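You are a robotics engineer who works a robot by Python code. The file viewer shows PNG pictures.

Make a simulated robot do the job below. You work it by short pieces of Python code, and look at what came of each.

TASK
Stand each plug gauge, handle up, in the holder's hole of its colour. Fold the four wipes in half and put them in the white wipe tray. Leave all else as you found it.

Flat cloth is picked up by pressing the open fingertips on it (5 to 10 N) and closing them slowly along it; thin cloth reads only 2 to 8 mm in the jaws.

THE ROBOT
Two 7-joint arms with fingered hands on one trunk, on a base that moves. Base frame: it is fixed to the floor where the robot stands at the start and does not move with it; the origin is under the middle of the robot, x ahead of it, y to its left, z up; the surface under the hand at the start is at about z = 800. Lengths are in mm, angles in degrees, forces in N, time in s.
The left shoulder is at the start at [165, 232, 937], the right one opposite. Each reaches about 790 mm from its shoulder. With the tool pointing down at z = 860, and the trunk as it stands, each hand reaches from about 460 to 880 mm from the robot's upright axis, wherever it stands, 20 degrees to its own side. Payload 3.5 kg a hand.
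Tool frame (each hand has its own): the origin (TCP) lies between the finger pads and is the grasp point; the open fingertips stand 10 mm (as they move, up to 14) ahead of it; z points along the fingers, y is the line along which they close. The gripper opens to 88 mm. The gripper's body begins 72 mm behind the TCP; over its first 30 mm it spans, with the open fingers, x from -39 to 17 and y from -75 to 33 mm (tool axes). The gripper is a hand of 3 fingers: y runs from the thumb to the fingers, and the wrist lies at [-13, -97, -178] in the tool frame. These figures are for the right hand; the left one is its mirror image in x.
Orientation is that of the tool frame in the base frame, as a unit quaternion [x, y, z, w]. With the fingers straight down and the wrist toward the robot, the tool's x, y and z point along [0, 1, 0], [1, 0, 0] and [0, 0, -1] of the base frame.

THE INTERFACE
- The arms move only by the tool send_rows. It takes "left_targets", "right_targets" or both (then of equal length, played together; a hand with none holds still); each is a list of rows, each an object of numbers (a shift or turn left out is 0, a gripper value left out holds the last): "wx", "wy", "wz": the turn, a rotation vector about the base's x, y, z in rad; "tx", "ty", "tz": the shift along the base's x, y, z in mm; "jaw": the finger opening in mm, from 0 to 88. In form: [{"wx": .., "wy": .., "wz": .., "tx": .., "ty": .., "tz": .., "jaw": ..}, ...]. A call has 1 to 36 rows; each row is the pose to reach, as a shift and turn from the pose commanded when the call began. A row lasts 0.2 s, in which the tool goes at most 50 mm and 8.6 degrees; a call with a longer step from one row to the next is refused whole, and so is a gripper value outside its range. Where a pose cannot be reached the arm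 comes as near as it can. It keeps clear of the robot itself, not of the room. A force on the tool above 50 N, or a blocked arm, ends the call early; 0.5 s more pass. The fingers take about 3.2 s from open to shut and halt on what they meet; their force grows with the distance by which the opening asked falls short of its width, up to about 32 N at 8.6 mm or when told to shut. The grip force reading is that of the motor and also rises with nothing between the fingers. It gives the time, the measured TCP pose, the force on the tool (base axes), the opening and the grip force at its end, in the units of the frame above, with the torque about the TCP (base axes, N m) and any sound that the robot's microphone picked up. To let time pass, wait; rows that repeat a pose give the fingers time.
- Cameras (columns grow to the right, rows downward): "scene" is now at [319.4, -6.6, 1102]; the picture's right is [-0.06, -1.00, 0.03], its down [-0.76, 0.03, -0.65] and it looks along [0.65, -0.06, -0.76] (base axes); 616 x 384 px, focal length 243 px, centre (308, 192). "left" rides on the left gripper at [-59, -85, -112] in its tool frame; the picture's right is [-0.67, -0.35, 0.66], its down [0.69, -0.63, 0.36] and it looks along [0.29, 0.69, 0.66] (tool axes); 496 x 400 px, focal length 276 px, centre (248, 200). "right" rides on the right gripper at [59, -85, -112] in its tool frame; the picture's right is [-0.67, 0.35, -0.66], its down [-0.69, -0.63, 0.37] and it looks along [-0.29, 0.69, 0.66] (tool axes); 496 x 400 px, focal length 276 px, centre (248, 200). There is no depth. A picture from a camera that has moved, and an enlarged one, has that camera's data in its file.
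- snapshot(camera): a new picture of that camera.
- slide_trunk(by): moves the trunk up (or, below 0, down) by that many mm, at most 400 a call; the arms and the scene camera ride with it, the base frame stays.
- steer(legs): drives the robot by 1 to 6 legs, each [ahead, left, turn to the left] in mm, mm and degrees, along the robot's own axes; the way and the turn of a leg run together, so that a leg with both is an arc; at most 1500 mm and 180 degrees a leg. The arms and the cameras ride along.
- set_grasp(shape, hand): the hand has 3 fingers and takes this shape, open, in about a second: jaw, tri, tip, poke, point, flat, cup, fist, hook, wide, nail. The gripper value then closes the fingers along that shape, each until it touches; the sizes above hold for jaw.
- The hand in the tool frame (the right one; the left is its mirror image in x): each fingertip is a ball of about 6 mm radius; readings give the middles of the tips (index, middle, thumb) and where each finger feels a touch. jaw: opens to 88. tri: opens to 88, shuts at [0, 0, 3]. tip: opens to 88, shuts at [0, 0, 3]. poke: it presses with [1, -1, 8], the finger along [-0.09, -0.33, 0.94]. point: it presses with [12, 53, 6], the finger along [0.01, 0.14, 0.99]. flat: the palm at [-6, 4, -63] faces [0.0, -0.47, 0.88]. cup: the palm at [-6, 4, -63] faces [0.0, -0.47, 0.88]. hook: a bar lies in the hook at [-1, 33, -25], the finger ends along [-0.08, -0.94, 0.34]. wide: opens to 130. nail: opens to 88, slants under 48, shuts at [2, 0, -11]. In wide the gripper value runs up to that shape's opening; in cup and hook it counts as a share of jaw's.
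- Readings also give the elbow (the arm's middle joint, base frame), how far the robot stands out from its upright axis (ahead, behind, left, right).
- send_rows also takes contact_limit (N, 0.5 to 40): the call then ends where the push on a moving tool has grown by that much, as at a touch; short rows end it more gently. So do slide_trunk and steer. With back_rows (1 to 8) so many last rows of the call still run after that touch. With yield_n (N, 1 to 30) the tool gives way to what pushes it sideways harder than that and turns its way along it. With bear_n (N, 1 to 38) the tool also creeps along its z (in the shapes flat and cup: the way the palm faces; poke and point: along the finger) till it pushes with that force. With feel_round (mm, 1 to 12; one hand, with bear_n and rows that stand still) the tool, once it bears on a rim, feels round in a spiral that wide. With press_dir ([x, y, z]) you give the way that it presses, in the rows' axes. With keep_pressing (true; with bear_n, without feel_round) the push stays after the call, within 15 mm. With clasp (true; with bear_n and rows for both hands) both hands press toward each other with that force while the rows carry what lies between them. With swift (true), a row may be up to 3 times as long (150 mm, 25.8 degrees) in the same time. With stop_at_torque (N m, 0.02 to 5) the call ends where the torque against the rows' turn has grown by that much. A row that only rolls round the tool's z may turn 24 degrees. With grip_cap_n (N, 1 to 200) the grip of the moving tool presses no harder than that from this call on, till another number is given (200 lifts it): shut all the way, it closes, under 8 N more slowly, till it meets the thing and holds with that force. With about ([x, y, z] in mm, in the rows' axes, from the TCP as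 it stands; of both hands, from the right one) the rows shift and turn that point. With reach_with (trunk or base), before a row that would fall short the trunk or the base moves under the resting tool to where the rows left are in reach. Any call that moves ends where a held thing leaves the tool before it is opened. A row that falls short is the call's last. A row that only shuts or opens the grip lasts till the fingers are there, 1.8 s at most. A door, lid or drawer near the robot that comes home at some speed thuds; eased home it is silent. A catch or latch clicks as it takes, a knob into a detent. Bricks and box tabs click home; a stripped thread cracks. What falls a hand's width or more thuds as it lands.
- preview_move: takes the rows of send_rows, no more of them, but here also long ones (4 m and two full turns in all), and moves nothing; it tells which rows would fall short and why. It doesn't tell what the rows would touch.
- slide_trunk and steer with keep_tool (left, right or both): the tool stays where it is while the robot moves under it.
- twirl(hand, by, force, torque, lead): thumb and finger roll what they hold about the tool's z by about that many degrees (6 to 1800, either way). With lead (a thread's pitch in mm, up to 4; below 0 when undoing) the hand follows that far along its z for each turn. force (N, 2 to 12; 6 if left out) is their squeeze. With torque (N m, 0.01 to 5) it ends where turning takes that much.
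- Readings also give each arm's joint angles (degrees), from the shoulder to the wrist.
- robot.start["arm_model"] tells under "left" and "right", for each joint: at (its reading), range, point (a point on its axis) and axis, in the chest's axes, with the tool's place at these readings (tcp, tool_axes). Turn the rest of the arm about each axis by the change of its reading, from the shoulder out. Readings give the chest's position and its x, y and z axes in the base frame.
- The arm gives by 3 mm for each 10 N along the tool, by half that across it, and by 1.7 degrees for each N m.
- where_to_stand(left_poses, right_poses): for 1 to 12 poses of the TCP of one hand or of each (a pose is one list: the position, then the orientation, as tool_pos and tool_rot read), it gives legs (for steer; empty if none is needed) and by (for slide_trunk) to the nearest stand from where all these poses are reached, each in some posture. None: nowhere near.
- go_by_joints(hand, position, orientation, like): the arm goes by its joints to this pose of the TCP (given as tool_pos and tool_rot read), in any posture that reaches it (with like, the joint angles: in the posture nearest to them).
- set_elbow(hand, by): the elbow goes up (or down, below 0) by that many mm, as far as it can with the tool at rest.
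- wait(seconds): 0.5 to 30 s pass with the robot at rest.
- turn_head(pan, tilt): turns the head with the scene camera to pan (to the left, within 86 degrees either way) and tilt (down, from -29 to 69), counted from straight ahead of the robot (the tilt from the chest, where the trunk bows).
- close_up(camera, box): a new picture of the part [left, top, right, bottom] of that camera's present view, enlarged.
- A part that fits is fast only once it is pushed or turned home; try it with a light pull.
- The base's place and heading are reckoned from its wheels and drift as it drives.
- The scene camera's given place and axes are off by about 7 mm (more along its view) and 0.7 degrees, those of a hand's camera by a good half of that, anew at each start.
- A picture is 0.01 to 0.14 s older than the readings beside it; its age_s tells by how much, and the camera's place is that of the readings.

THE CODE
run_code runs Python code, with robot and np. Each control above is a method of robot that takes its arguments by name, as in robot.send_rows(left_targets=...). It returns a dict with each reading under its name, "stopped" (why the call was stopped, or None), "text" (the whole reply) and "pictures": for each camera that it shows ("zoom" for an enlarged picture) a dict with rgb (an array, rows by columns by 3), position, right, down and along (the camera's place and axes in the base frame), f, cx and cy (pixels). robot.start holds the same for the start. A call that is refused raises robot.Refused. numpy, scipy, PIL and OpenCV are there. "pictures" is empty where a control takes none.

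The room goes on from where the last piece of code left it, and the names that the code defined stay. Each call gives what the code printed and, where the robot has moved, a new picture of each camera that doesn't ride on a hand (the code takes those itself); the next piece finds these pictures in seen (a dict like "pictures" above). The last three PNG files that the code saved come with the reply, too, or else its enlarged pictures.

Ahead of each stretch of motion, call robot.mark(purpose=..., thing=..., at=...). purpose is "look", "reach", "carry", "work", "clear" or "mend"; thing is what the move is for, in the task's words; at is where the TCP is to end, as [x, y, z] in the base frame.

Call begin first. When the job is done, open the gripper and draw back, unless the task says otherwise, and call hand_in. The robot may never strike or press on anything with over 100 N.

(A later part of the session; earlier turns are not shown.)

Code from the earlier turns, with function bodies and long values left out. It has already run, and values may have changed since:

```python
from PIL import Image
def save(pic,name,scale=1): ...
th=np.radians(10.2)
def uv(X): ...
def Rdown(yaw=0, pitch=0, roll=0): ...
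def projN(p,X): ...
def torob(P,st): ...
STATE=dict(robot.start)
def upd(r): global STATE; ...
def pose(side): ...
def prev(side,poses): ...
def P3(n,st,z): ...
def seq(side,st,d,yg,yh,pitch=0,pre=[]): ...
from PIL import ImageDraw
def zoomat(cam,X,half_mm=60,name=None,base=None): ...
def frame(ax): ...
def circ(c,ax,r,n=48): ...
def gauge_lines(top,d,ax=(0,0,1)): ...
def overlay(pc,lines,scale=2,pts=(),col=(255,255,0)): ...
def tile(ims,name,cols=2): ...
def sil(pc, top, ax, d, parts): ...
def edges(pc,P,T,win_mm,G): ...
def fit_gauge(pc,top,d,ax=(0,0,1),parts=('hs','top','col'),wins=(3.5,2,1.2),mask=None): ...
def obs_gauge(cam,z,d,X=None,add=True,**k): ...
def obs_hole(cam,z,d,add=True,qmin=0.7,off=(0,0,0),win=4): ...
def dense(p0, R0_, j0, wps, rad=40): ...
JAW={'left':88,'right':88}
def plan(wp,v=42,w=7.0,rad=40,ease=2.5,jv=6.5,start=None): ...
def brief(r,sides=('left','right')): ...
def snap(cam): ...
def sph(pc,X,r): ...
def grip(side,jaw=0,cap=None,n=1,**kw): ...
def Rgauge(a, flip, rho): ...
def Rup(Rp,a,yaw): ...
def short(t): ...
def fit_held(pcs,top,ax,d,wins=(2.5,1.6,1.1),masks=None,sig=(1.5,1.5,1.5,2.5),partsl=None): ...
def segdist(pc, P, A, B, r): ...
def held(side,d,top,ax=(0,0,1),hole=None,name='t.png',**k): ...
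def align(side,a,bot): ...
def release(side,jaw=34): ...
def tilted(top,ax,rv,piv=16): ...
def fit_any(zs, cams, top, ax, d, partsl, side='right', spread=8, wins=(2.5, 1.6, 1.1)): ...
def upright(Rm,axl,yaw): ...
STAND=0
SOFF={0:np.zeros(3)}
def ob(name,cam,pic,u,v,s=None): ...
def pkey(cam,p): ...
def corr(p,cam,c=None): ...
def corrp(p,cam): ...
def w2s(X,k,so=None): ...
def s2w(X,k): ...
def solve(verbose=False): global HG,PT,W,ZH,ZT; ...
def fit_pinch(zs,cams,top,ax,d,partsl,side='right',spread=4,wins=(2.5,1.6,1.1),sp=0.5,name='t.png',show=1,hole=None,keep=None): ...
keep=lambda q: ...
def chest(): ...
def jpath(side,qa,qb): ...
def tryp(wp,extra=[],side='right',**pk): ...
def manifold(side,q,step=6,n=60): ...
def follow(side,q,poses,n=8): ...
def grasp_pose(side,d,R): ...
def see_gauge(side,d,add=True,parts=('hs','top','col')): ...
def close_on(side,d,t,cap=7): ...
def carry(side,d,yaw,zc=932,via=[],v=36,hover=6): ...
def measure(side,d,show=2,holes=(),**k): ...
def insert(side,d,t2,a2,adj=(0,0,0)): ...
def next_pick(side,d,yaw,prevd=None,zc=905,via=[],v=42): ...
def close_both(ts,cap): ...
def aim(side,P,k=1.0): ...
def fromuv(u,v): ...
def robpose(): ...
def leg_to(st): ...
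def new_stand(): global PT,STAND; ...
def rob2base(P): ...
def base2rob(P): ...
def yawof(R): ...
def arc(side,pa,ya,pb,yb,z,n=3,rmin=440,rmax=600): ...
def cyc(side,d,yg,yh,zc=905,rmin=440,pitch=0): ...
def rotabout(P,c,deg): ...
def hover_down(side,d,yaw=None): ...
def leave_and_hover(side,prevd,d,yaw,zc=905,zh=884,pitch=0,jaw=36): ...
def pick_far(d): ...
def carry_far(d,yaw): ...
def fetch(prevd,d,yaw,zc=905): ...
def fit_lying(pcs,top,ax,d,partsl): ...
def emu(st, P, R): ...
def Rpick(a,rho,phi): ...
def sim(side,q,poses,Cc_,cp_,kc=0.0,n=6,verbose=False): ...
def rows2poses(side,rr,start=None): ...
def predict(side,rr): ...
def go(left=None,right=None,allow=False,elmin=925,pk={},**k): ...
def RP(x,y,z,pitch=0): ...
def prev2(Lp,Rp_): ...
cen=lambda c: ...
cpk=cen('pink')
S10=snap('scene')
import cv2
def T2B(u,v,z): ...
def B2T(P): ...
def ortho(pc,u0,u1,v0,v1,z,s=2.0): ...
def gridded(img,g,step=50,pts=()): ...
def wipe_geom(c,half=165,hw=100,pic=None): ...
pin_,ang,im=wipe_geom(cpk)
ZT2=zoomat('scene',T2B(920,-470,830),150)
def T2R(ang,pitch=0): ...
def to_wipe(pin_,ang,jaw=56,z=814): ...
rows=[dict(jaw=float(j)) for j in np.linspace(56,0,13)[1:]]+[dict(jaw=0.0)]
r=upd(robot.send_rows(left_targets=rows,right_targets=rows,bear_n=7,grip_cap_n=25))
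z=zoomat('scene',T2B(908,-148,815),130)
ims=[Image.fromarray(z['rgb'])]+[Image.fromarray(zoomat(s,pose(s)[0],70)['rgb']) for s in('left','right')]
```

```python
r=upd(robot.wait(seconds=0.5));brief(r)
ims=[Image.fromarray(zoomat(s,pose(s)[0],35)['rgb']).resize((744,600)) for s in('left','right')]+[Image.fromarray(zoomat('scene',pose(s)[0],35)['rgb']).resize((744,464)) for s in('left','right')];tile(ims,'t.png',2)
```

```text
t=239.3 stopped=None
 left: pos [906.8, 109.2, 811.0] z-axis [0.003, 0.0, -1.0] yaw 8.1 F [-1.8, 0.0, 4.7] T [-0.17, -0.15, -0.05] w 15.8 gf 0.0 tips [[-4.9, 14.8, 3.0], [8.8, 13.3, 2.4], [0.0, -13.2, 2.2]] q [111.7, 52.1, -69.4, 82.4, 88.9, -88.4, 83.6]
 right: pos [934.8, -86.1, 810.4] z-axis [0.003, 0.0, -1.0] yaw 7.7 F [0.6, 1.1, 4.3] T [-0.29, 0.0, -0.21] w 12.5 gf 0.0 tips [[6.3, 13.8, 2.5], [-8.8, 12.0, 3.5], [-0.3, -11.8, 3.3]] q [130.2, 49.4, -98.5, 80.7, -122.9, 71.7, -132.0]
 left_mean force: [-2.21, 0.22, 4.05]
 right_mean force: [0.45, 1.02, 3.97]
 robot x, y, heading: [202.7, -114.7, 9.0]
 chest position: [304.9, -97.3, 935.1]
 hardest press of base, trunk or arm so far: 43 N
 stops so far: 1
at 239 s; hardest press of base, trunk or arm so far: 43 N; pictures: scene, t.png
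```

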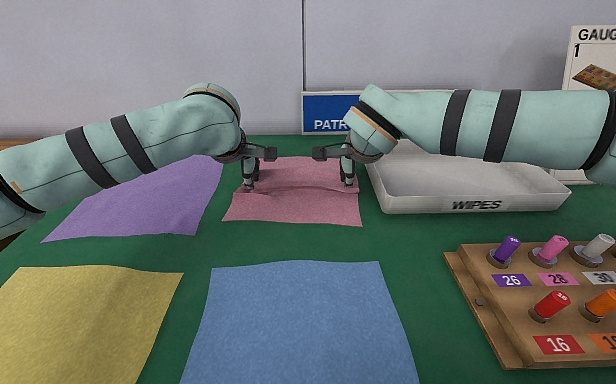

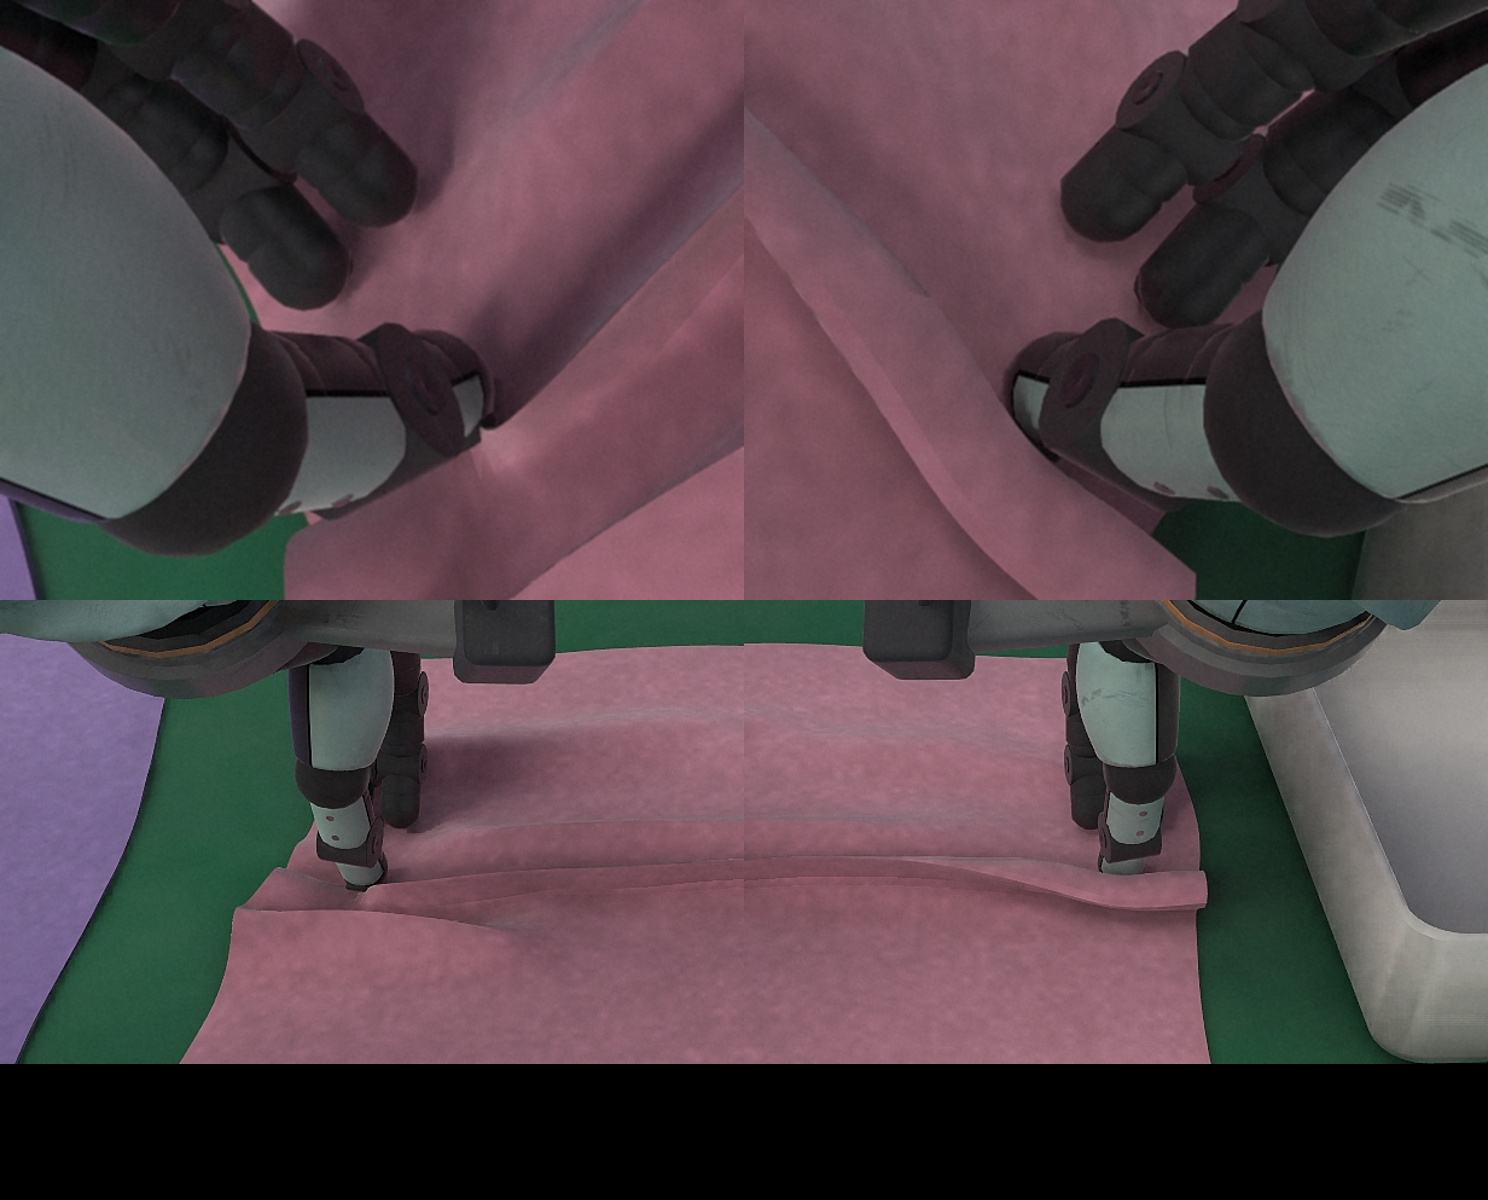

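```python
robot.mark(purpose='mend',thing='pink wipe, smooth the slipped ridge',at=[float(x) for x in T2B(886,-249,810)])
wp={}
for s,u in(('left',896),('right',885)):
    p,Rm=pose(s);t=T2B(u,B2T(p)[1],813);wp[s]=[(p+[0,0,15],None,18),(t+[0,0,13],None,26),(t,None,None)]
r=go(**wp,pk=dict(v=14,rad=6),quiet=True)
rows=[{}]*4+[dict(jaw=float(j)) for j in(40,54,66,76)]
r=upd(robot.send_rows(left_targets=rows,right_targets=rows,bear_n=6));JAW.update(left=76,right=76);brief(r)
z=zoomat('scene',T2B(908,-148,815),130)
gridded(*ortho(corr(z,'scene'),740,1070,-310,20,802)).save('w.png');save(z,'t.png',2)
```

```text
left elbow predicted: min 963 end 965
  right elbow predicted: min 1035 end 1041
 elbows [583.0, 302.0, 964.0] [680.0, -364.0, 1041.0]
t=244.8 stopped=None
 left: pos [893.5, 106.1, 810.6] z-axis [0.006, 0.0, -1.0] yaw 8.0 F [-1.8, 0.6, 9.5] T [-0.32, -0.19, -0.22] w 79.5 gf 14.9 tips [[-5.1, 39.7, 4.2], [9.4, 48.6, 3.1], [0.3, -42.5, 3.5]] q [111.3, 53.6, -69.5, 86.5, 89.0, -89.6, 86.6]
 right: pos [917.5, -89.2, 809.3] z-axis [0.003, 0.0, -1.0] yaw 7.7 F [1.4, 1.0, 6.3] T [-0.39, -0.1, 0.13] w 77.9 gf 8.5 tips [[4.8, 43.7, 2.9], [-8.7, 49.1, 2.4], [-0.4, -43.5, 2.7]] q [131.0, 51.4, -98.9, 86.1, -124.6, 72.6, -128.7]
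 left_mean force: [-1.68, 0.28, 5.58]
 right_mean force: [0.62, 1.19, 4.82]
 left joints allow a turn about the tool's z of: [100.0, -90.0]
 right joints allow a turn about the tool's z of: [90.0, -30.0]
 robot x, y, heading: [202.8, -114.7, 8.9]
 chest position: [304.3, -97.6, 935.2]
 hardest press of base, trunk or arm so far: 43 N
 stops so far: 1
at 245 s; hardest press of base, trunk or arm so far: 43 N; pictures: scene, w.png, t.png
```

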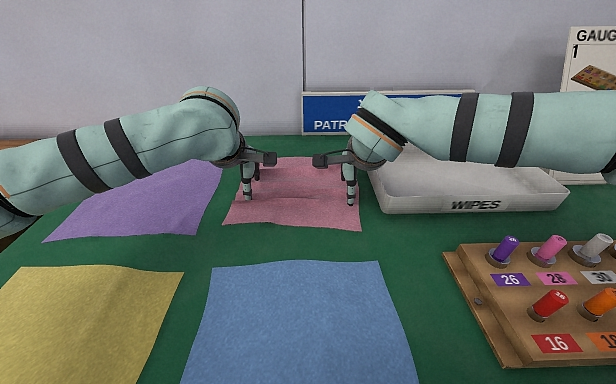

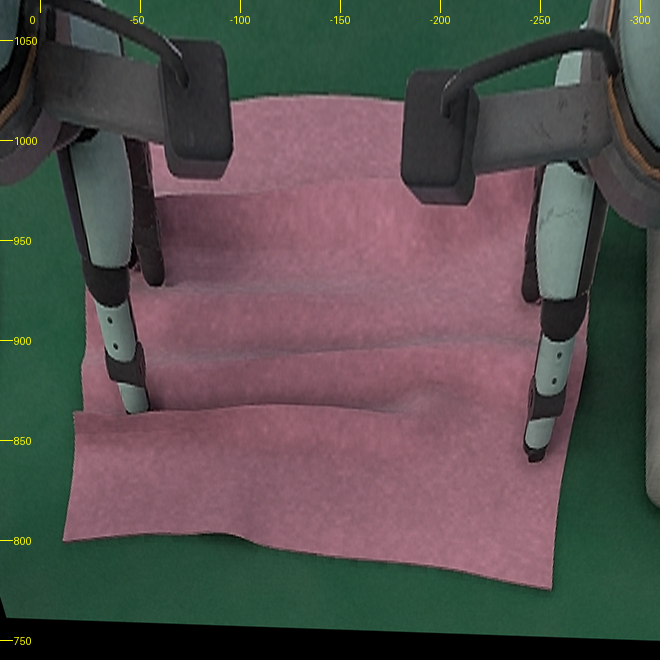

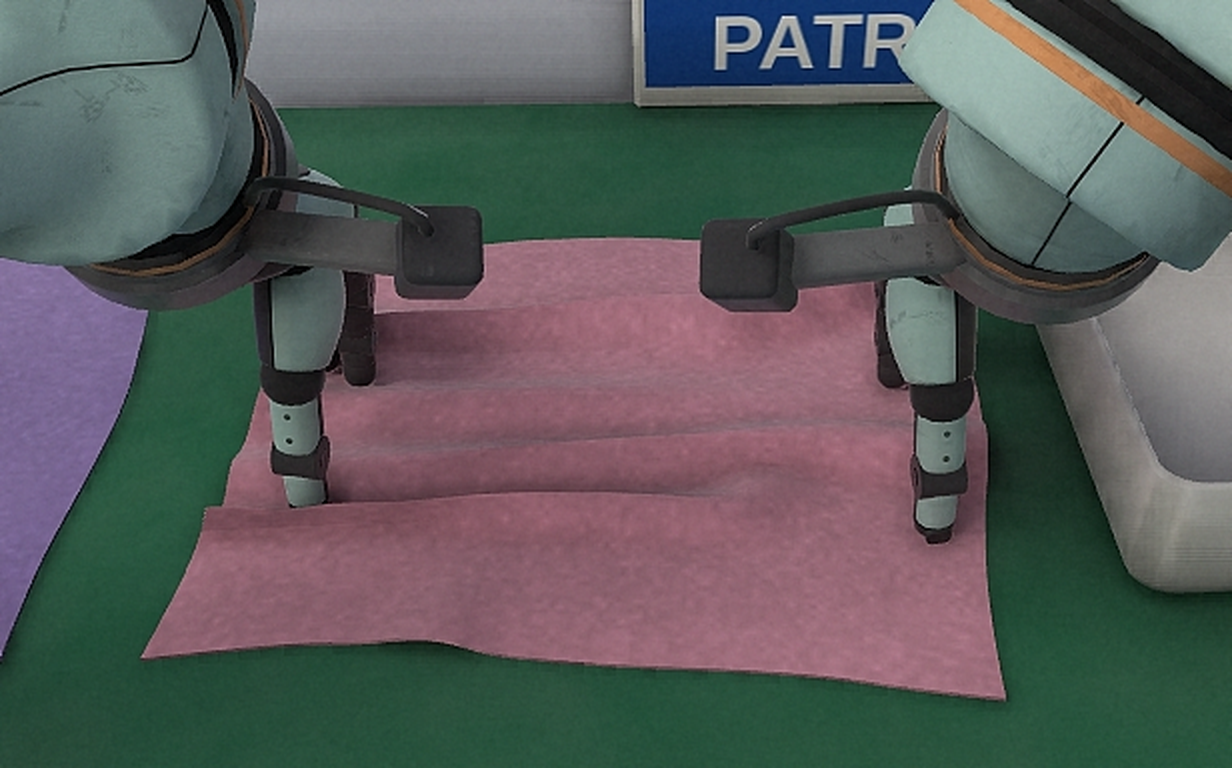

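```python
robot.mark(purpose='work',thing='pink wipe, pinch its middle line to fold it',at=[float(x) for x in T2B(906,-249,810)])
wp={}
for s,u in(('left',910),('right',906)):
    p,Rm=pose(s);t=T2B(u,B2T(p)[1],813);wp[s]=[(p+[0,0,14],None,74),(t+[0,0,11],None,50),(t,None,48)]
r=go(**wp,pk=dict(v=12,rad=6,jv=4.5),quiet=True,hold=1)
rows=[{}]*4+[dict(jaw=float(j)) for j in(44,40,36,32,28,24,20)]
r=upd(robot.send_rows(left_targets=rows,right_targets=rows,bear_n=6,grip_cap_n=12));JAW.update(left=20,right=20);brief(r)
def handviews(half=40,name='t.png'):
    ims=[Image.fromarray(zoomat(s,pose(s)[0],half)['rgb']).resize((744,600)) for s in('left','right')]+[Image.fromarray(zoomat('scene',pose(s)[0],half)['rgb']).resize((744,464)) for s in('left','right')];tile(ims,name,2)
handviews()
```

```text
left elbow predicted: min 962 end 962
  right elbow predicted: min 1034 end 1034
 elbows [588.0, 294.0, 961.0] [684.0, -351.0, 1034.0]
t=250.5 stopped=stopped in row 6 (left hand): the held thing left the tool; the commanded pose is now the measured one
 left: pos [908.6, 109.1, 810.8] z-axis [0.013, 0.002, -1.0] yaw 8.0 F [2.8, -0.7, 2.6] T [-0.26, -0.04, 0.07] w 41.2 gf 0.0 tips [[-4.7, 29.9, 2.7], [8.9, 25.0, 2.9], [0.6, -26.0, 1.8]] q [111.4, 52.0, -68.8, 82.5, 88.2, -88.5, 83.6]
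 right: pos [938.7, -85.3, 810.4] z-axis [0.003, 0.0, -1.0] yaw 7.7 F [-1.2, 0.9, 1.2] T [-0.37, -0.08, 0.1] w 45.9 gf 0.1 tips [[5.3, 27.0, 4.2], [-9.7, 27.7, 3.0], [0.3, -32.4, 2.7]] q [130.3, 48.9, -98.5, 79.6, -122.5, 71.6, -132.6]
 left_mean force: [3.62, -0.59, 5.2]
 right_mean force: [0.44, 1.85, 5.17]
 left joints allow a turn about the tool's z of: [90.0, -80.0]
 right joints allow a turn about the tool's z of: [70.0, -30.0]
 robot x, y, heading: [202.7, -114.7, 8.9]
 chest position: [305.9, -97.3, 934.6]
 hardest press of base, trunk or arm so far: 43 N
 stops so far: 1
 stopped in row 6 (left hand): the held thing left the tool; the commanded pose is now the measured one
at 252 s; hardest press of base, trunk or arm so far: 43 N; pictures: scene, t.png
```

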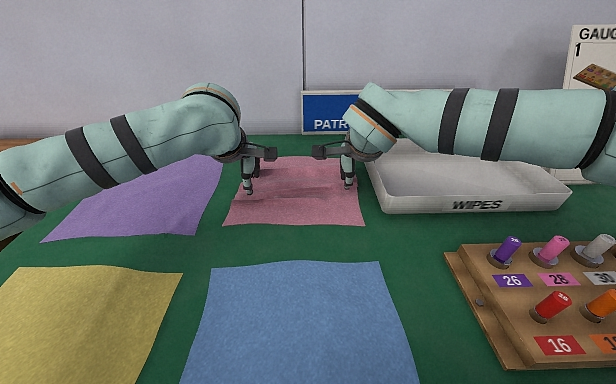

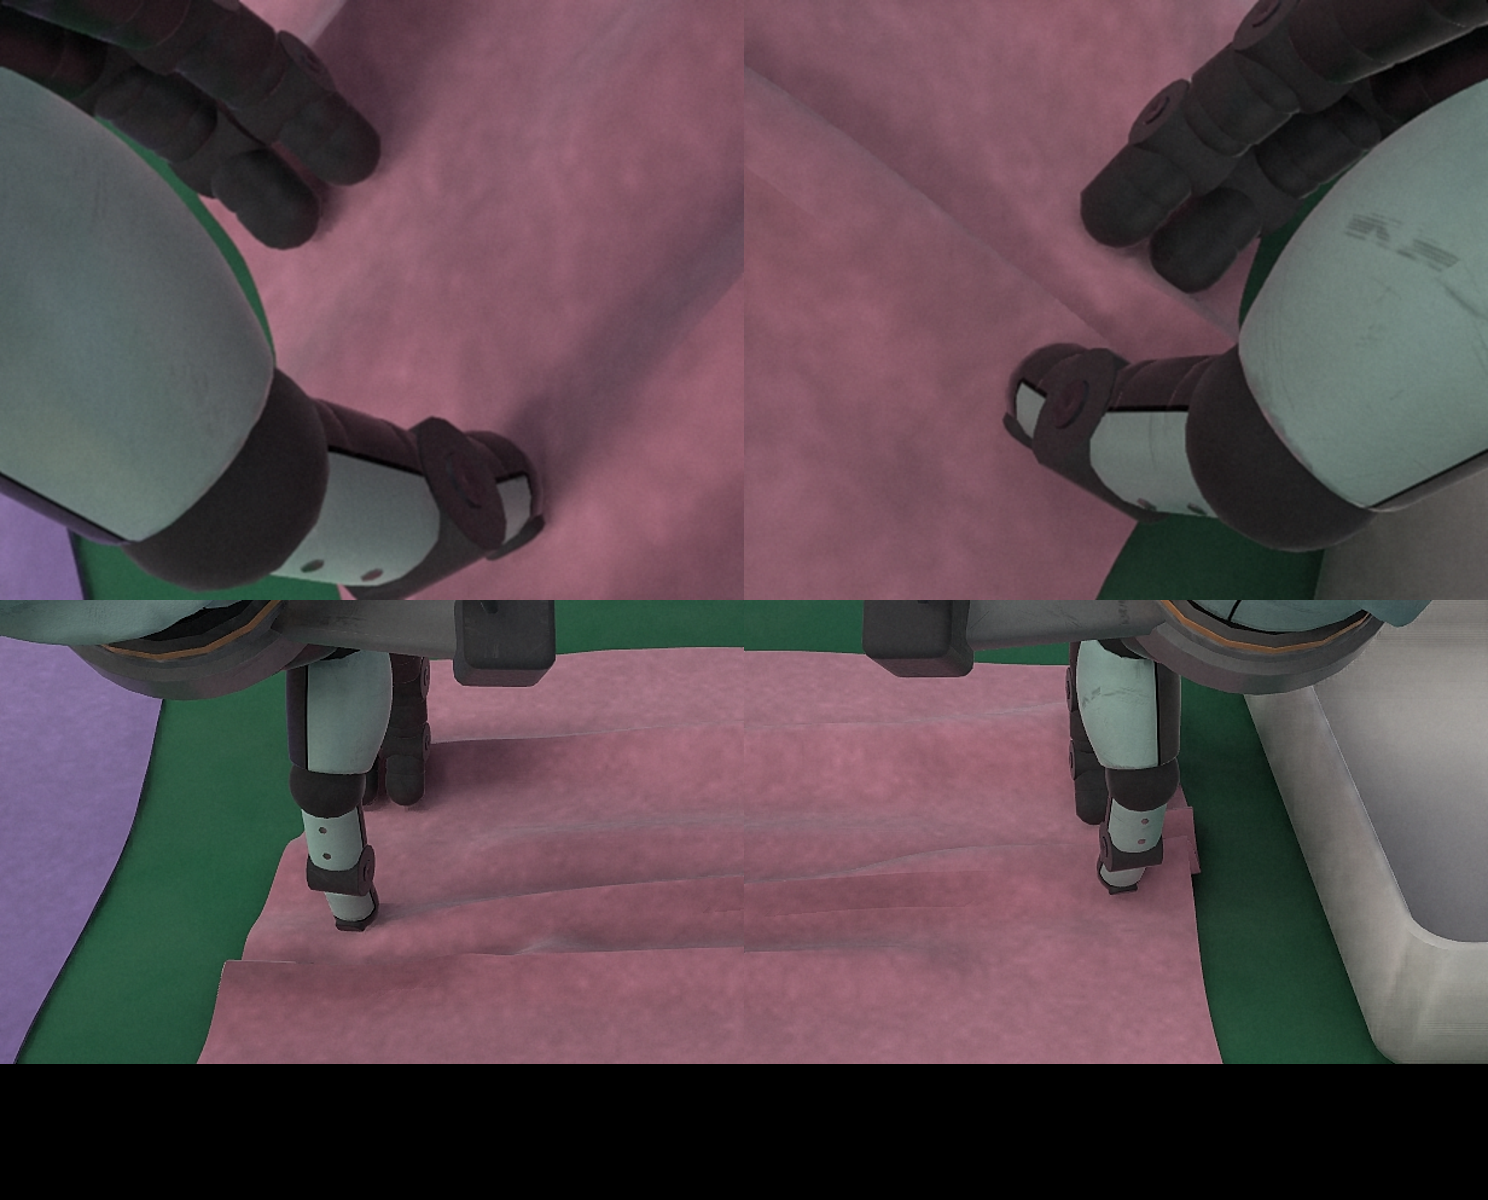

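```python
r=upd(robot.wait(seconds=0.5));print(r['text']);handviews()
```

```text
time: 252.1
left_tool_pos: [908.0, 109.0, 810.9]
left_tool_rot: [0.656, 0.755, 0.003, 0.003]
left_contact_force: [0.7, -1.2, 1.7]
left_mean force: [0.41, -1.08, 2.26]
left_torque: [-0.23, -0.1, 0.05]
left_gripper_width: 40.9
left_finger_force: 0.0
left_shape: jaw
left_fingertips: [[-5.1, 25.5, 3.3], [9.4, 26.5, 2.2], [0.6, -28.1, 2.2]]
left_joint angles: [111.4, 52.0, -68.9, 82.5, 88.4, -88.6, 83.6]
left_elbow: [588.0, 295.0, 961.0]
right_tool_pos: [938.8, -85.2, 810.4]
right_tool_rot: [0.658, 0.753, 0.001, 0.001]
right_contact_force: [0.0, 1.2, 1.0]
right_mean force: [0.04, 1.27, 0.01]
right_torque: [-0.32, -0.08, 0.13]
right_gripper_width: 23.8
right_finger_force: 0.6
right_shape: jaw
right_fingertips: [[4.3, 16.5, 2.2], [-9.4, 17.1, 3.5], [-0.3, -18.1, 2.1]]
right_joint angles: [130.2, 48.9, -98.4, 79.5, -122.5, 71.5, -132.7]
right_elbow: [684.0, -351.0, 1034.0]
trunk travel left (down, up): [-40.0, 414.0]
robot x, y, heading: [202.7, -114.7, 8.9]
stands out: [790.0, 260.0, 410.0, 380.0]
chest position: [305.8, -97.3, 934.9]
chest axes: [[0.8883, 0.1367, -0.4383], [-0.1521, 0.9884, -0.0001], [0.4332, 0.0667, 0.8988]]
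head pan, tilt: [0.0, 14.0]
hardest press of base, trunk or arm so far: 43 N
stops so far: 1
at 252 s; hardest press of base, trunk or arm so far: 43 N; pictures: scene, t.png
```

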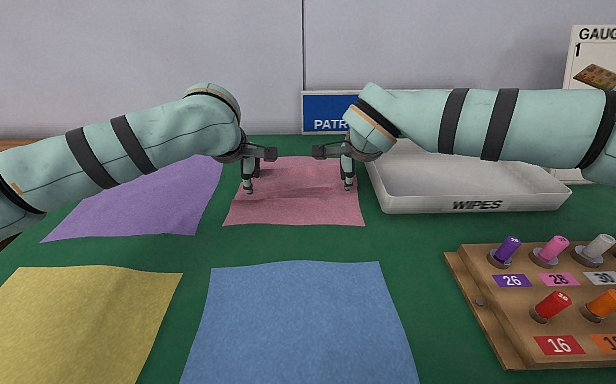

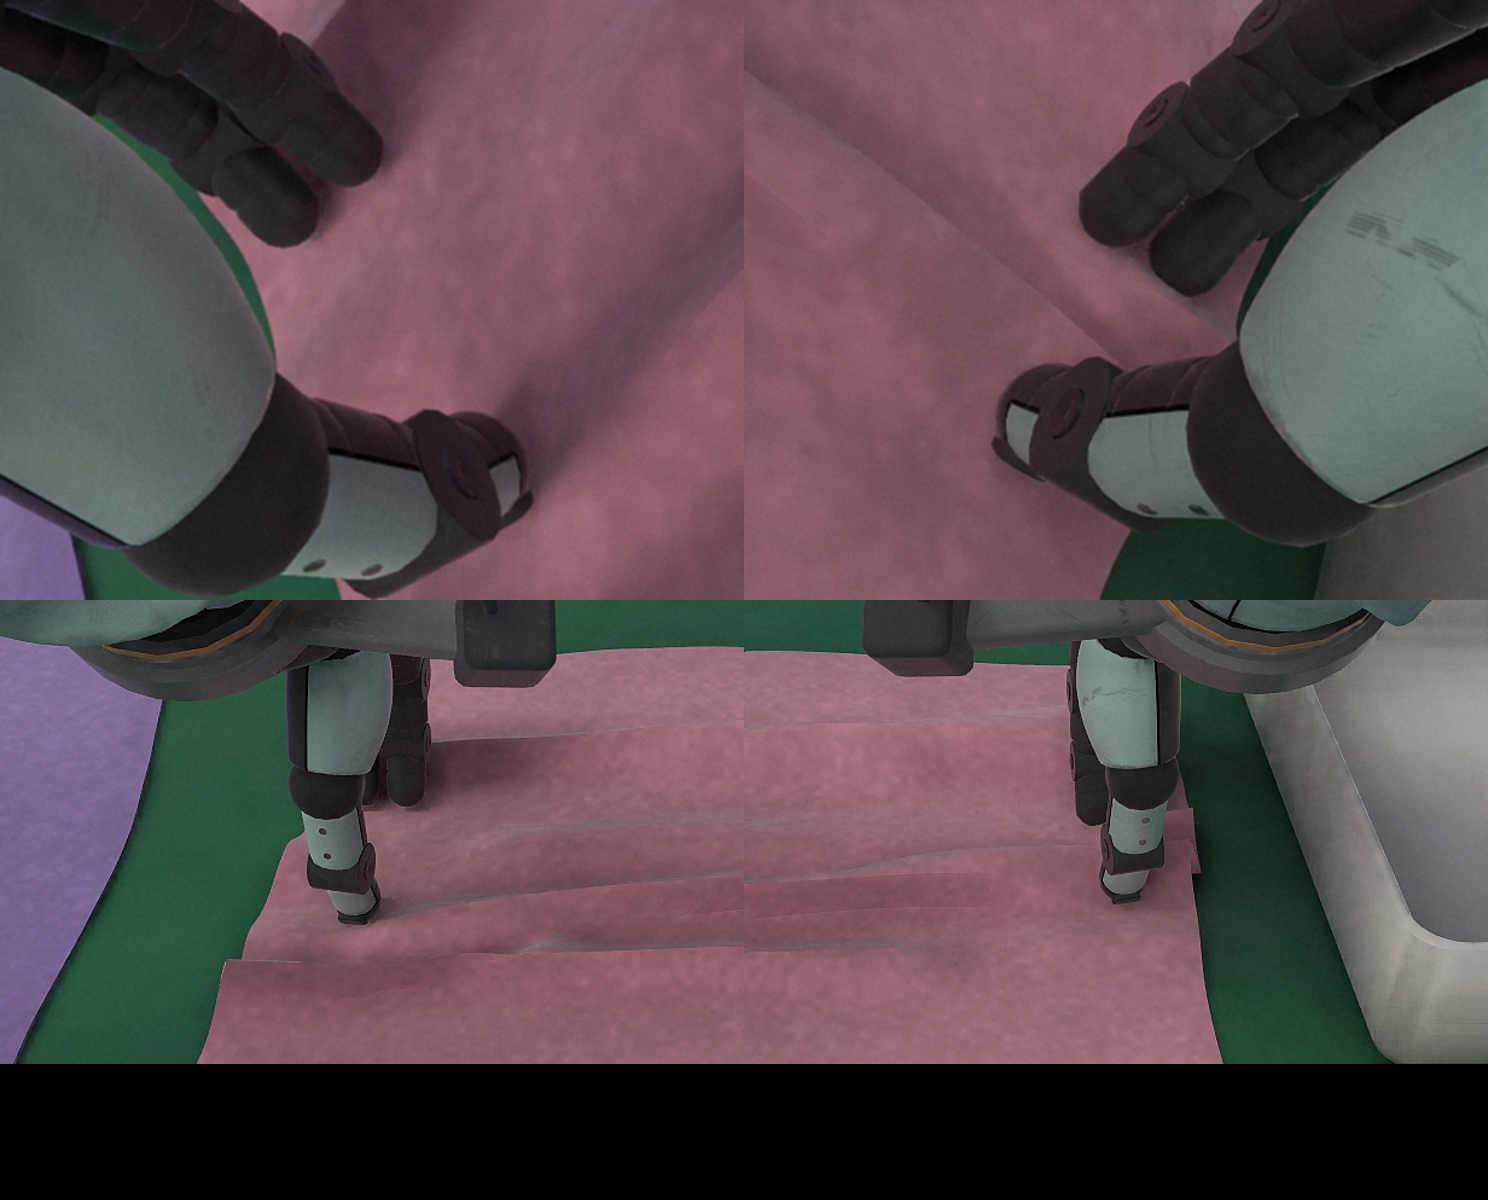

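```python
r=upd(robot.send_rows(left_targets=[{}]*3+[dict(jaw=20.0)],bear_n=6,grip_cap_n=12));brief(r,['left'])
handviews(name='t0.png')
```

```text
t=255.3 stopped=None
 left: pos [909.4, 109.1, 810.3] z-axis [0.017, 0.004, -1.0] yaw 7.9 F [4.4, -1.1, 8.4] T [-0.01, -0.27, 0.14] w 14.5 gf 1.0 tips [[-5.0, 6.3, 3.4], [9.5, 16.8, 3.1], [-0.3, -10.9, 1.4]] q [111.2, 51.9, -68.8, 82.5, 87.6, -88.2, 83.5]
 left_mean force: [2.0, -1.15, 5.65]
 right_mean force: [0.77, 1.61, 1.97]
 left joints allow a turn about the tool's z of: [90.0, -80.0]
 robot x, y, heading: [202.8, -114.7, 8.9]
 chest position: [305.5, -97.5, 935.0]
 hardest press of base, trunk or arm so far: 43 N
 stops so far: 1
at 255 s; hardest press of base, trunk or arm so far: 43 N; pictures: scene, t0.png
```

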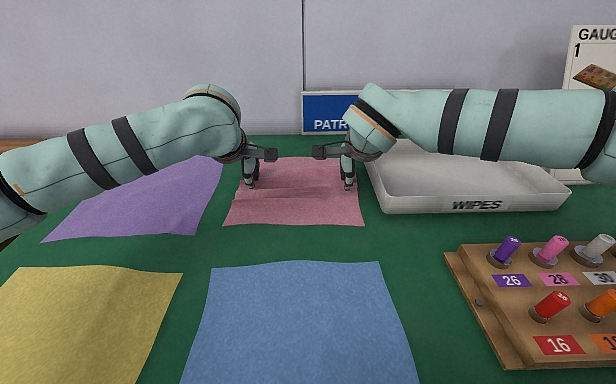

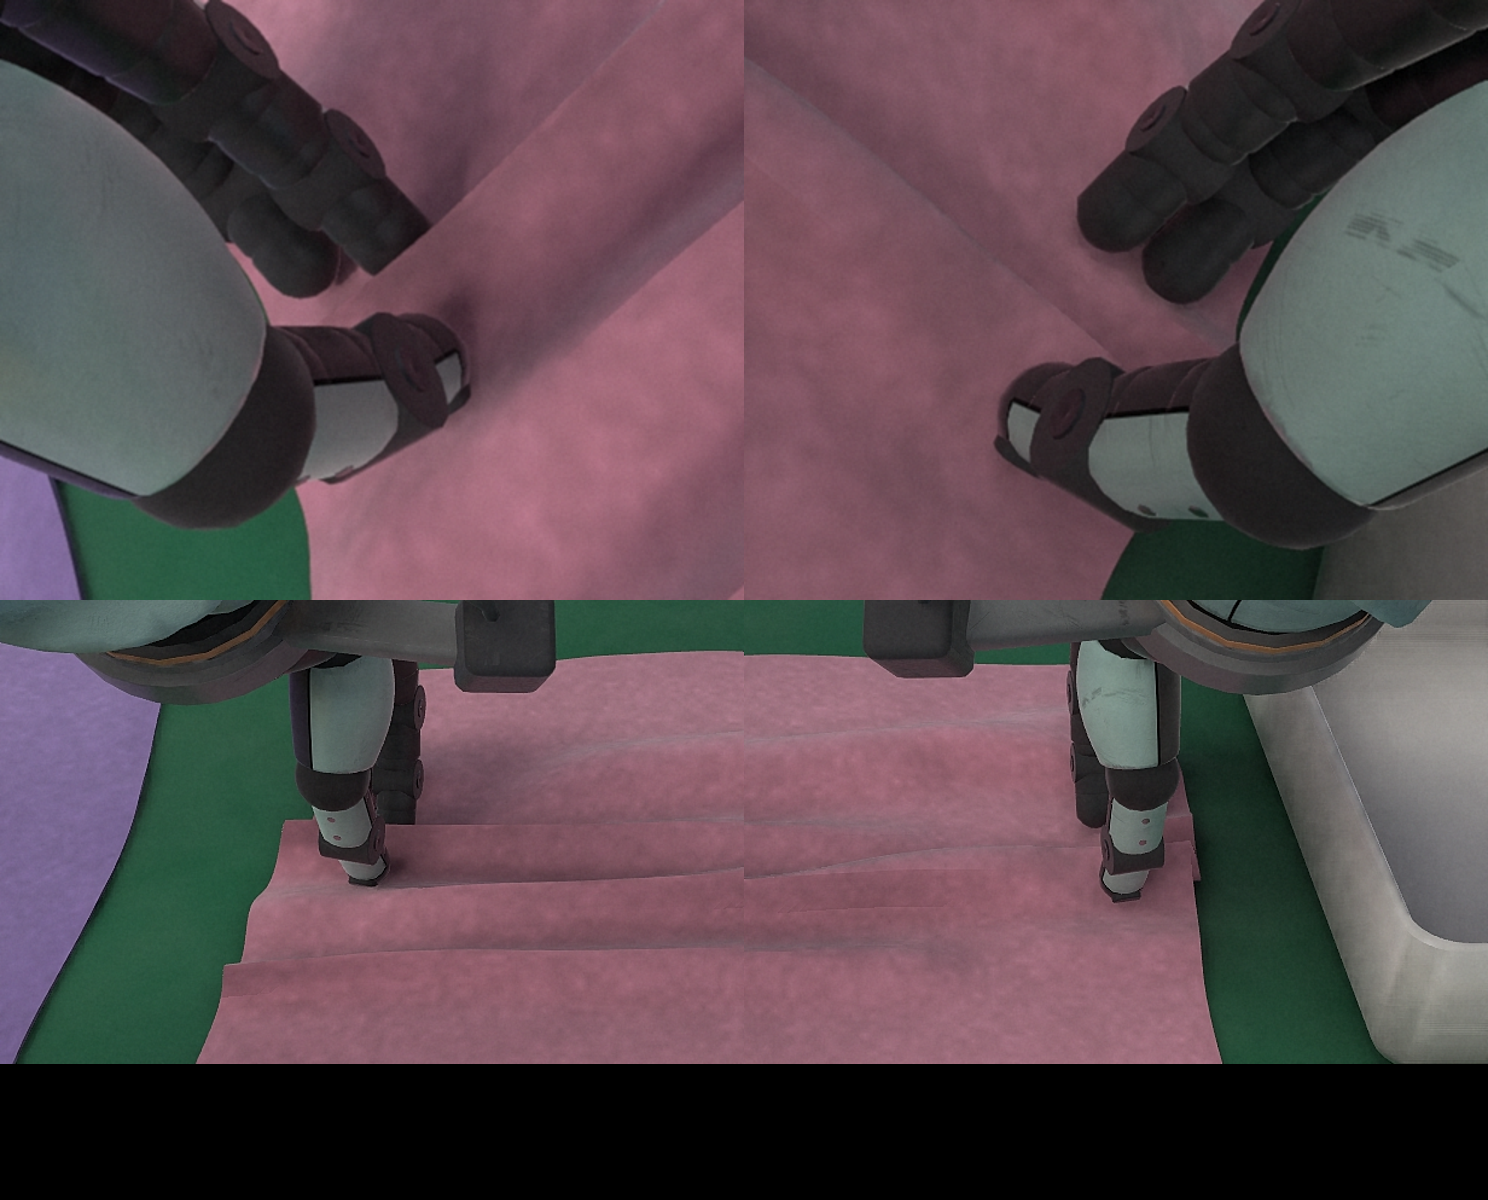

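```python
r=upd(robot.send_rows(left_targets=[dict(jaw=0.0,tz=0.8)],right_targets=[dict(jaw=0.0)],grip_cap_n=7));JAW.update(left=0,right=0);brief(r)
handviews()
```

```text
t=256.1 stopped=None
 left: pos [909.7, 108.9, 810.1] z-axis [0.015, 0.005, -1.0] yaw 7.9 F [5.4, -1.1, 6.0] T [0.05, -0.27, 0.16] w 14.5 gf 7.3 tips [[-5.7, 4.0, 1.8], [9.5, 16.8, 3.1], [-0.6, -7.9, 0.4]] q [111.2, 51.9, -68.8, 82.5, 87.7, -88.3, 83.5]
 right: pos [938.8, -85.3, 809.8] z-axis [0.003, 0.0, -1.0] yaw 7.7 F [-0.3, 1.7, 1.5] T [-0.38, 0.01, 0.12] w 19.8 gf 7.3 tips [[5.0, 8.8, 1.2], [-9.1, 12.7, 1.8], [1.4, -9.1, -0.2]] q [130.2, 48.9, -98.5, 79.6, -122.5, 71.5, -132.7]
 left joints allow a turn about the tool's z of: [90.0, -80.0]
 right joints allow a turn about the tool's z of: [70.0, -30.0]
 robot x, y, heading: [202.7, -114.7, 8.9]
 chest position: [306.1, -97.4, 934.7]
 hardest press of base, trunk or arm so far: 43 N
 stops so far: 1
at 256 s; hardest press of base, trunk or arm so far: 43 N; pictures: scene, t.png
```

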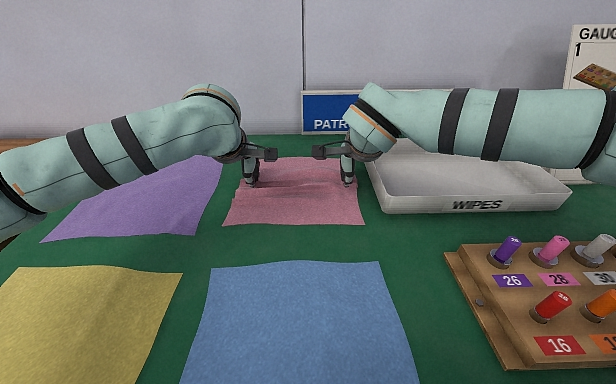

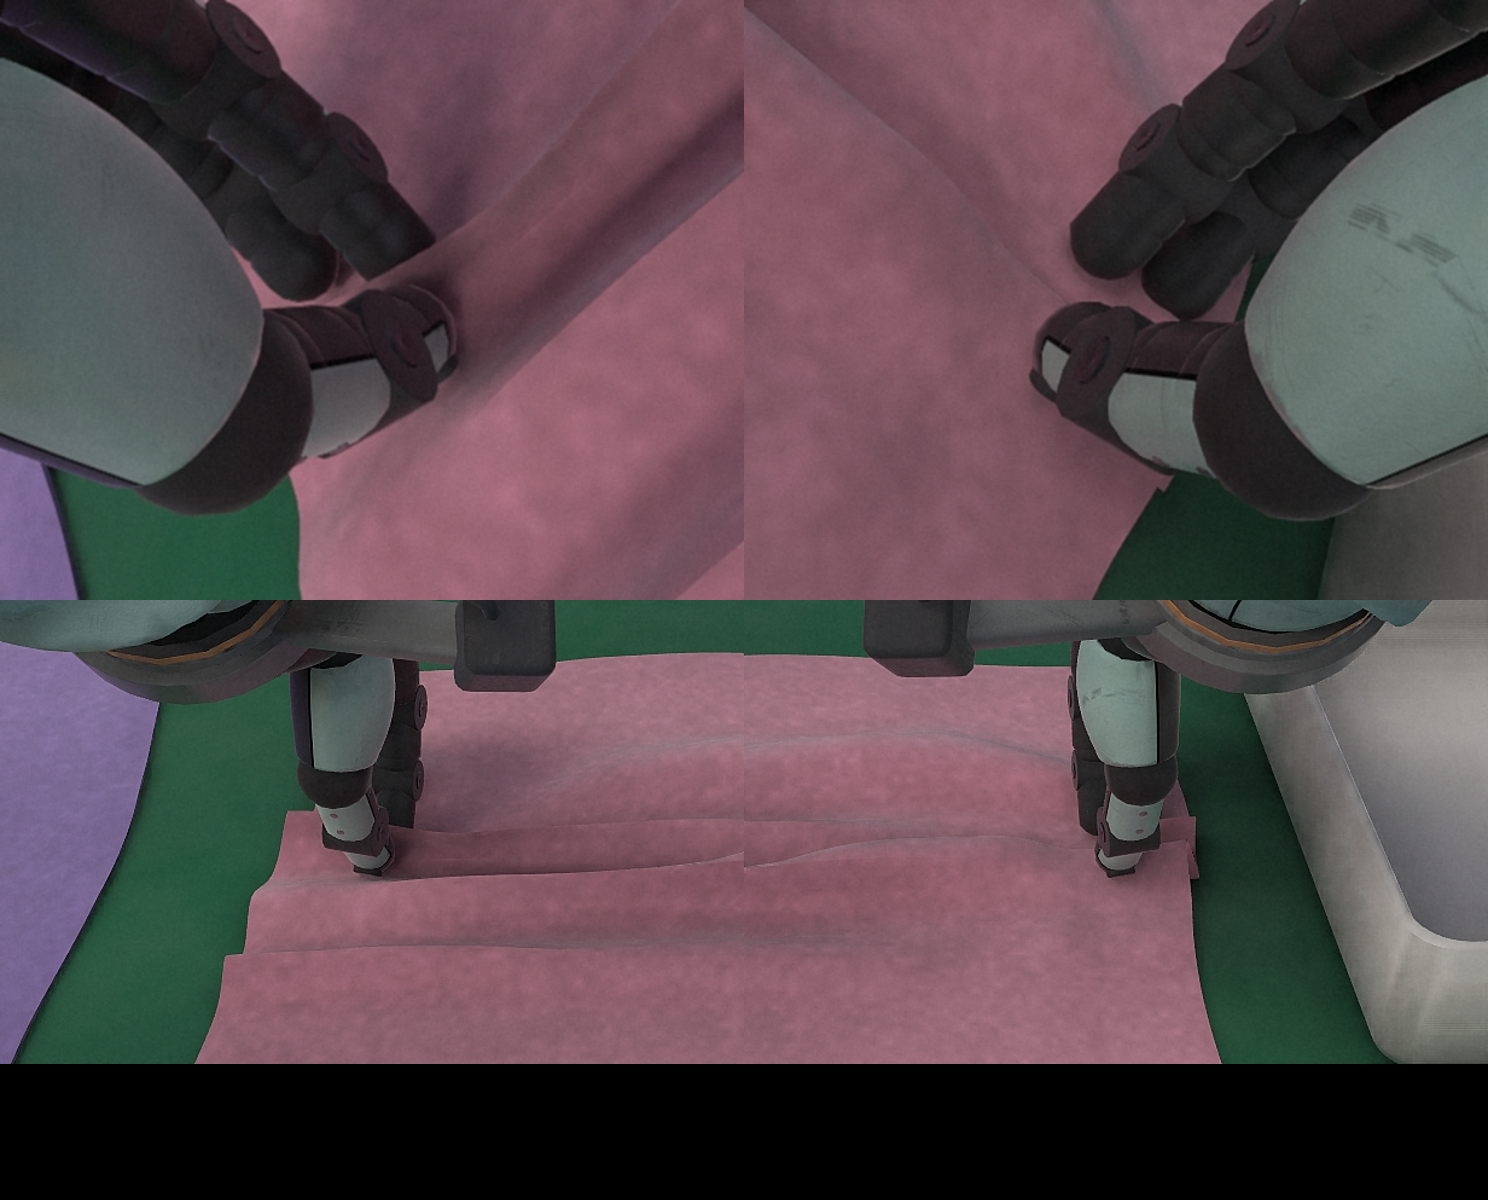

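```python
rows=[dict(tz=float(z)) for z in(1.5,4,8,14,21,28,35,35)]
r=upd(robot.send_rows(left_targets=rows,right_targets=rows));brief(r)
handviews(55)
```

```text
t=257.7 stopped=stopped in row 5 (right hand): the held thing left the tool; the commanded pose is now the measured one
 left: pos [908.7, 109.3, 826.5] z-axis [0.008, 0.001, -1.0] yaw 8.0 F [0.1, 0.2, -1.7] T [-0.45, -0.02, 0.0] w 7.6 gf 6.8 tips [[-4.4, 3.7, 3.0], [9.7, 10.1, 1.9], [-0.6, -7.9, 0.4]] q [112.8, 52.1, -68.2, 81.8, 90.2, -90.2, 83.2]
 right: pos [938.5, -84.8, 829.2] z-axis [0.003, 0.0, -1.0] yaw 7.7 F [-1.4, 1.9, -1.8] T [-0.3, -0.28, -0.19] w 2.6 gf 0.1 tips [[5.0, 5.2, 3.3], [-9.2, 7.8, 3.7], [0.2, -6.7, 2.0]] q [132.1, 49.2, -98.1, 78.9, -121.0, 73.1, -134.8]
 left joints allow a turn about the tool's z of: [90.0, -80.0]
 right joints allow a turn about the tool's z of: [70.0, -30.0]
 robot x, y, heading: [202.7, -114.7, 8.9]
 chest position: [306.3, -97.1, 934.8]
 hardest press of base, trunk or arm so far: 43 N
 stops so far: 1
 stopped in row 5 (right hand): the held thing left the tool; the commanded pose is now the measured one
at 258 s; hardest press of base, trunk or arm so far: 43 N; pictures: scene, t.png
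```

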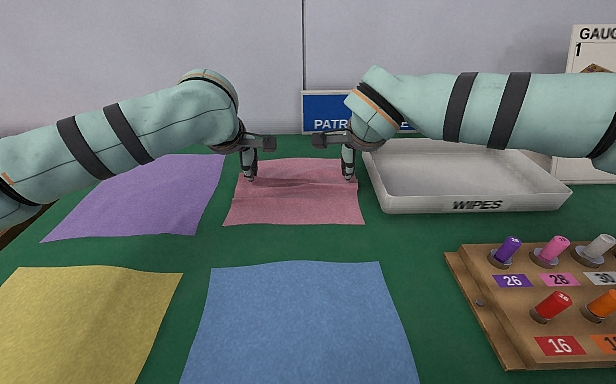

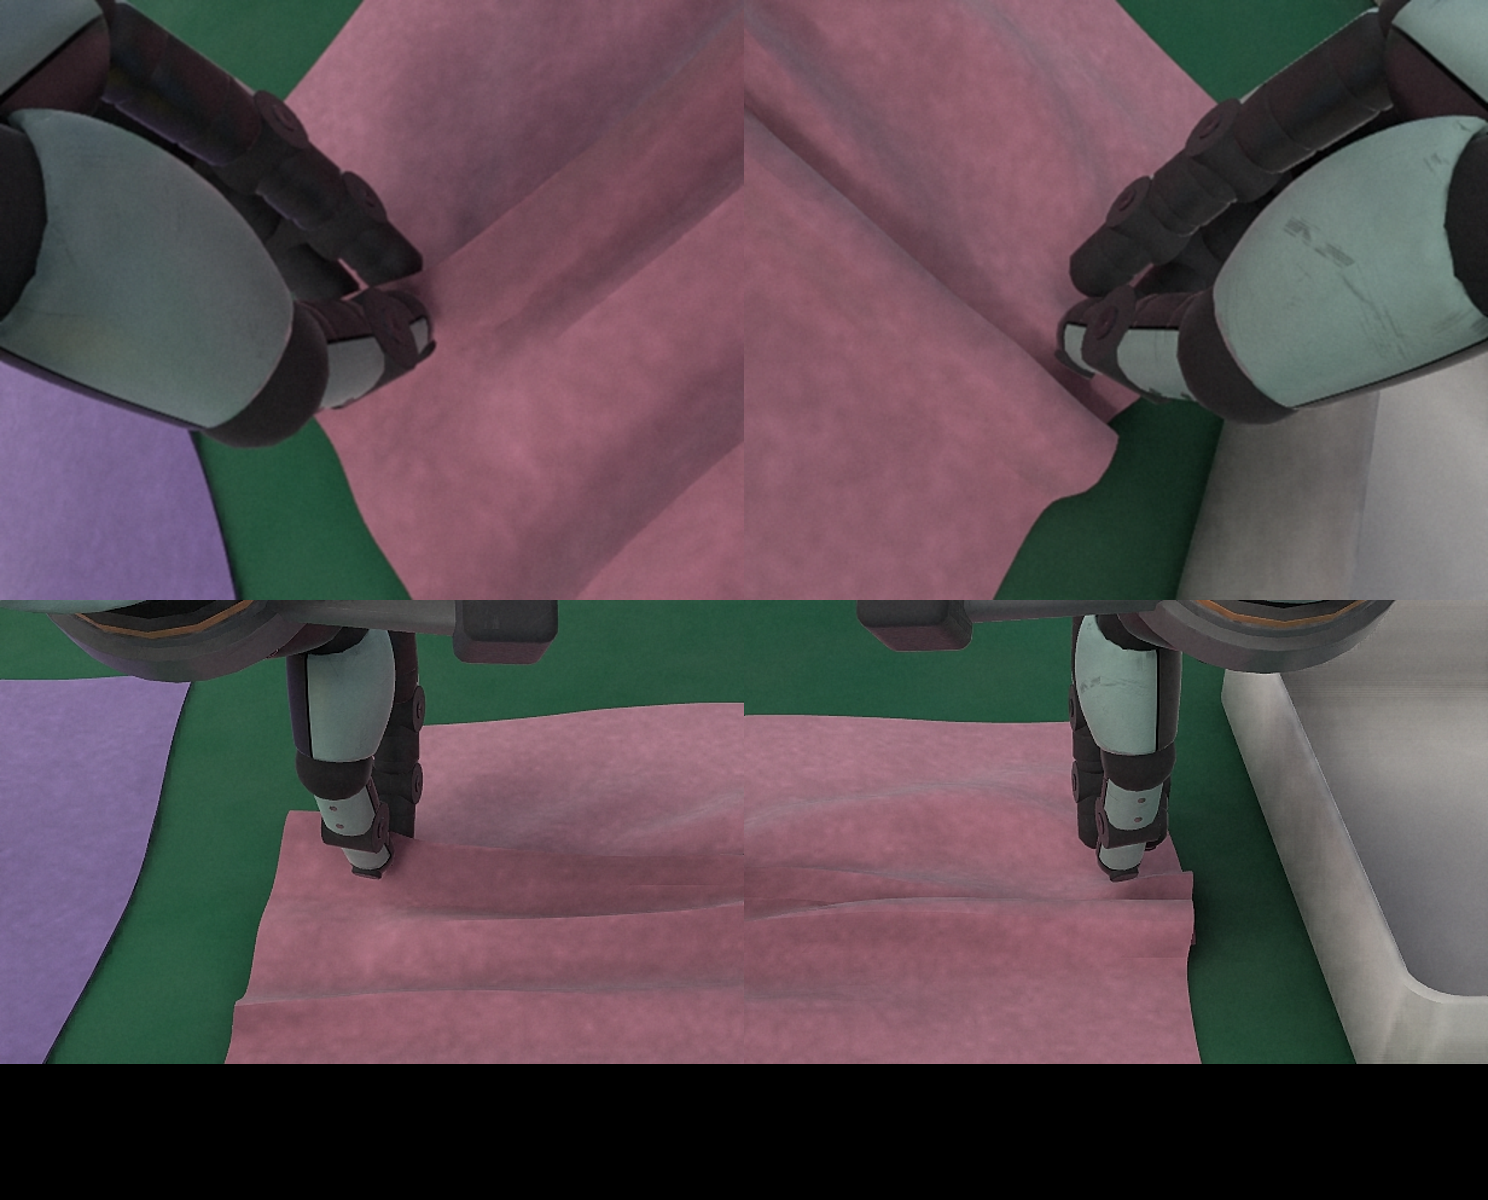

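```python
import inspect
print(JAW)
print(STATE.keys() if isinstance(STATE,dict) else STATE)
ps=snap('scene'); save(ps,'a_scene.png',2)
pr=snap('right'); save(pr,'a_right.png',2)
pl=snap('left'); save(pl,'a_left.png',2)
```

```text
{'left': 0, 'right': 0}
dict_keys(['stopped', 'text', 'time', 'left_tool_pos', 'left_tool_rot', 'left_contact_force', 'left_torque', 'left_gripper_width', 'left_finger_force', 'left_shape', 'left_fingertips', 'left_joint angles', 'left_elbow', 'right_tool_pos', 'right_tool_rot', 'right_contact_force', 'right_torque', 'right_gripper_width', 'right_finger_force', 'right_shape', 'right_fingertips', 'right_joint angles', 'right_elbow', "left joints allow a turn about the tool's z of", "right joints allow a turn about the tool's z of", 'trunk travel left (down, up)', 'robot x, y, heading', 'stands out', 'chest position', 'chest axes', 'head pan, tilt', 'hardest press of base, trunk or arm so far', 'stops so far', 'stopped in row 5 (right hand)'])
at 258 s; hardest press of base, trunk or arm so far: 43 N; pictures: a_scene.png, a_right.png, a_left.png
```

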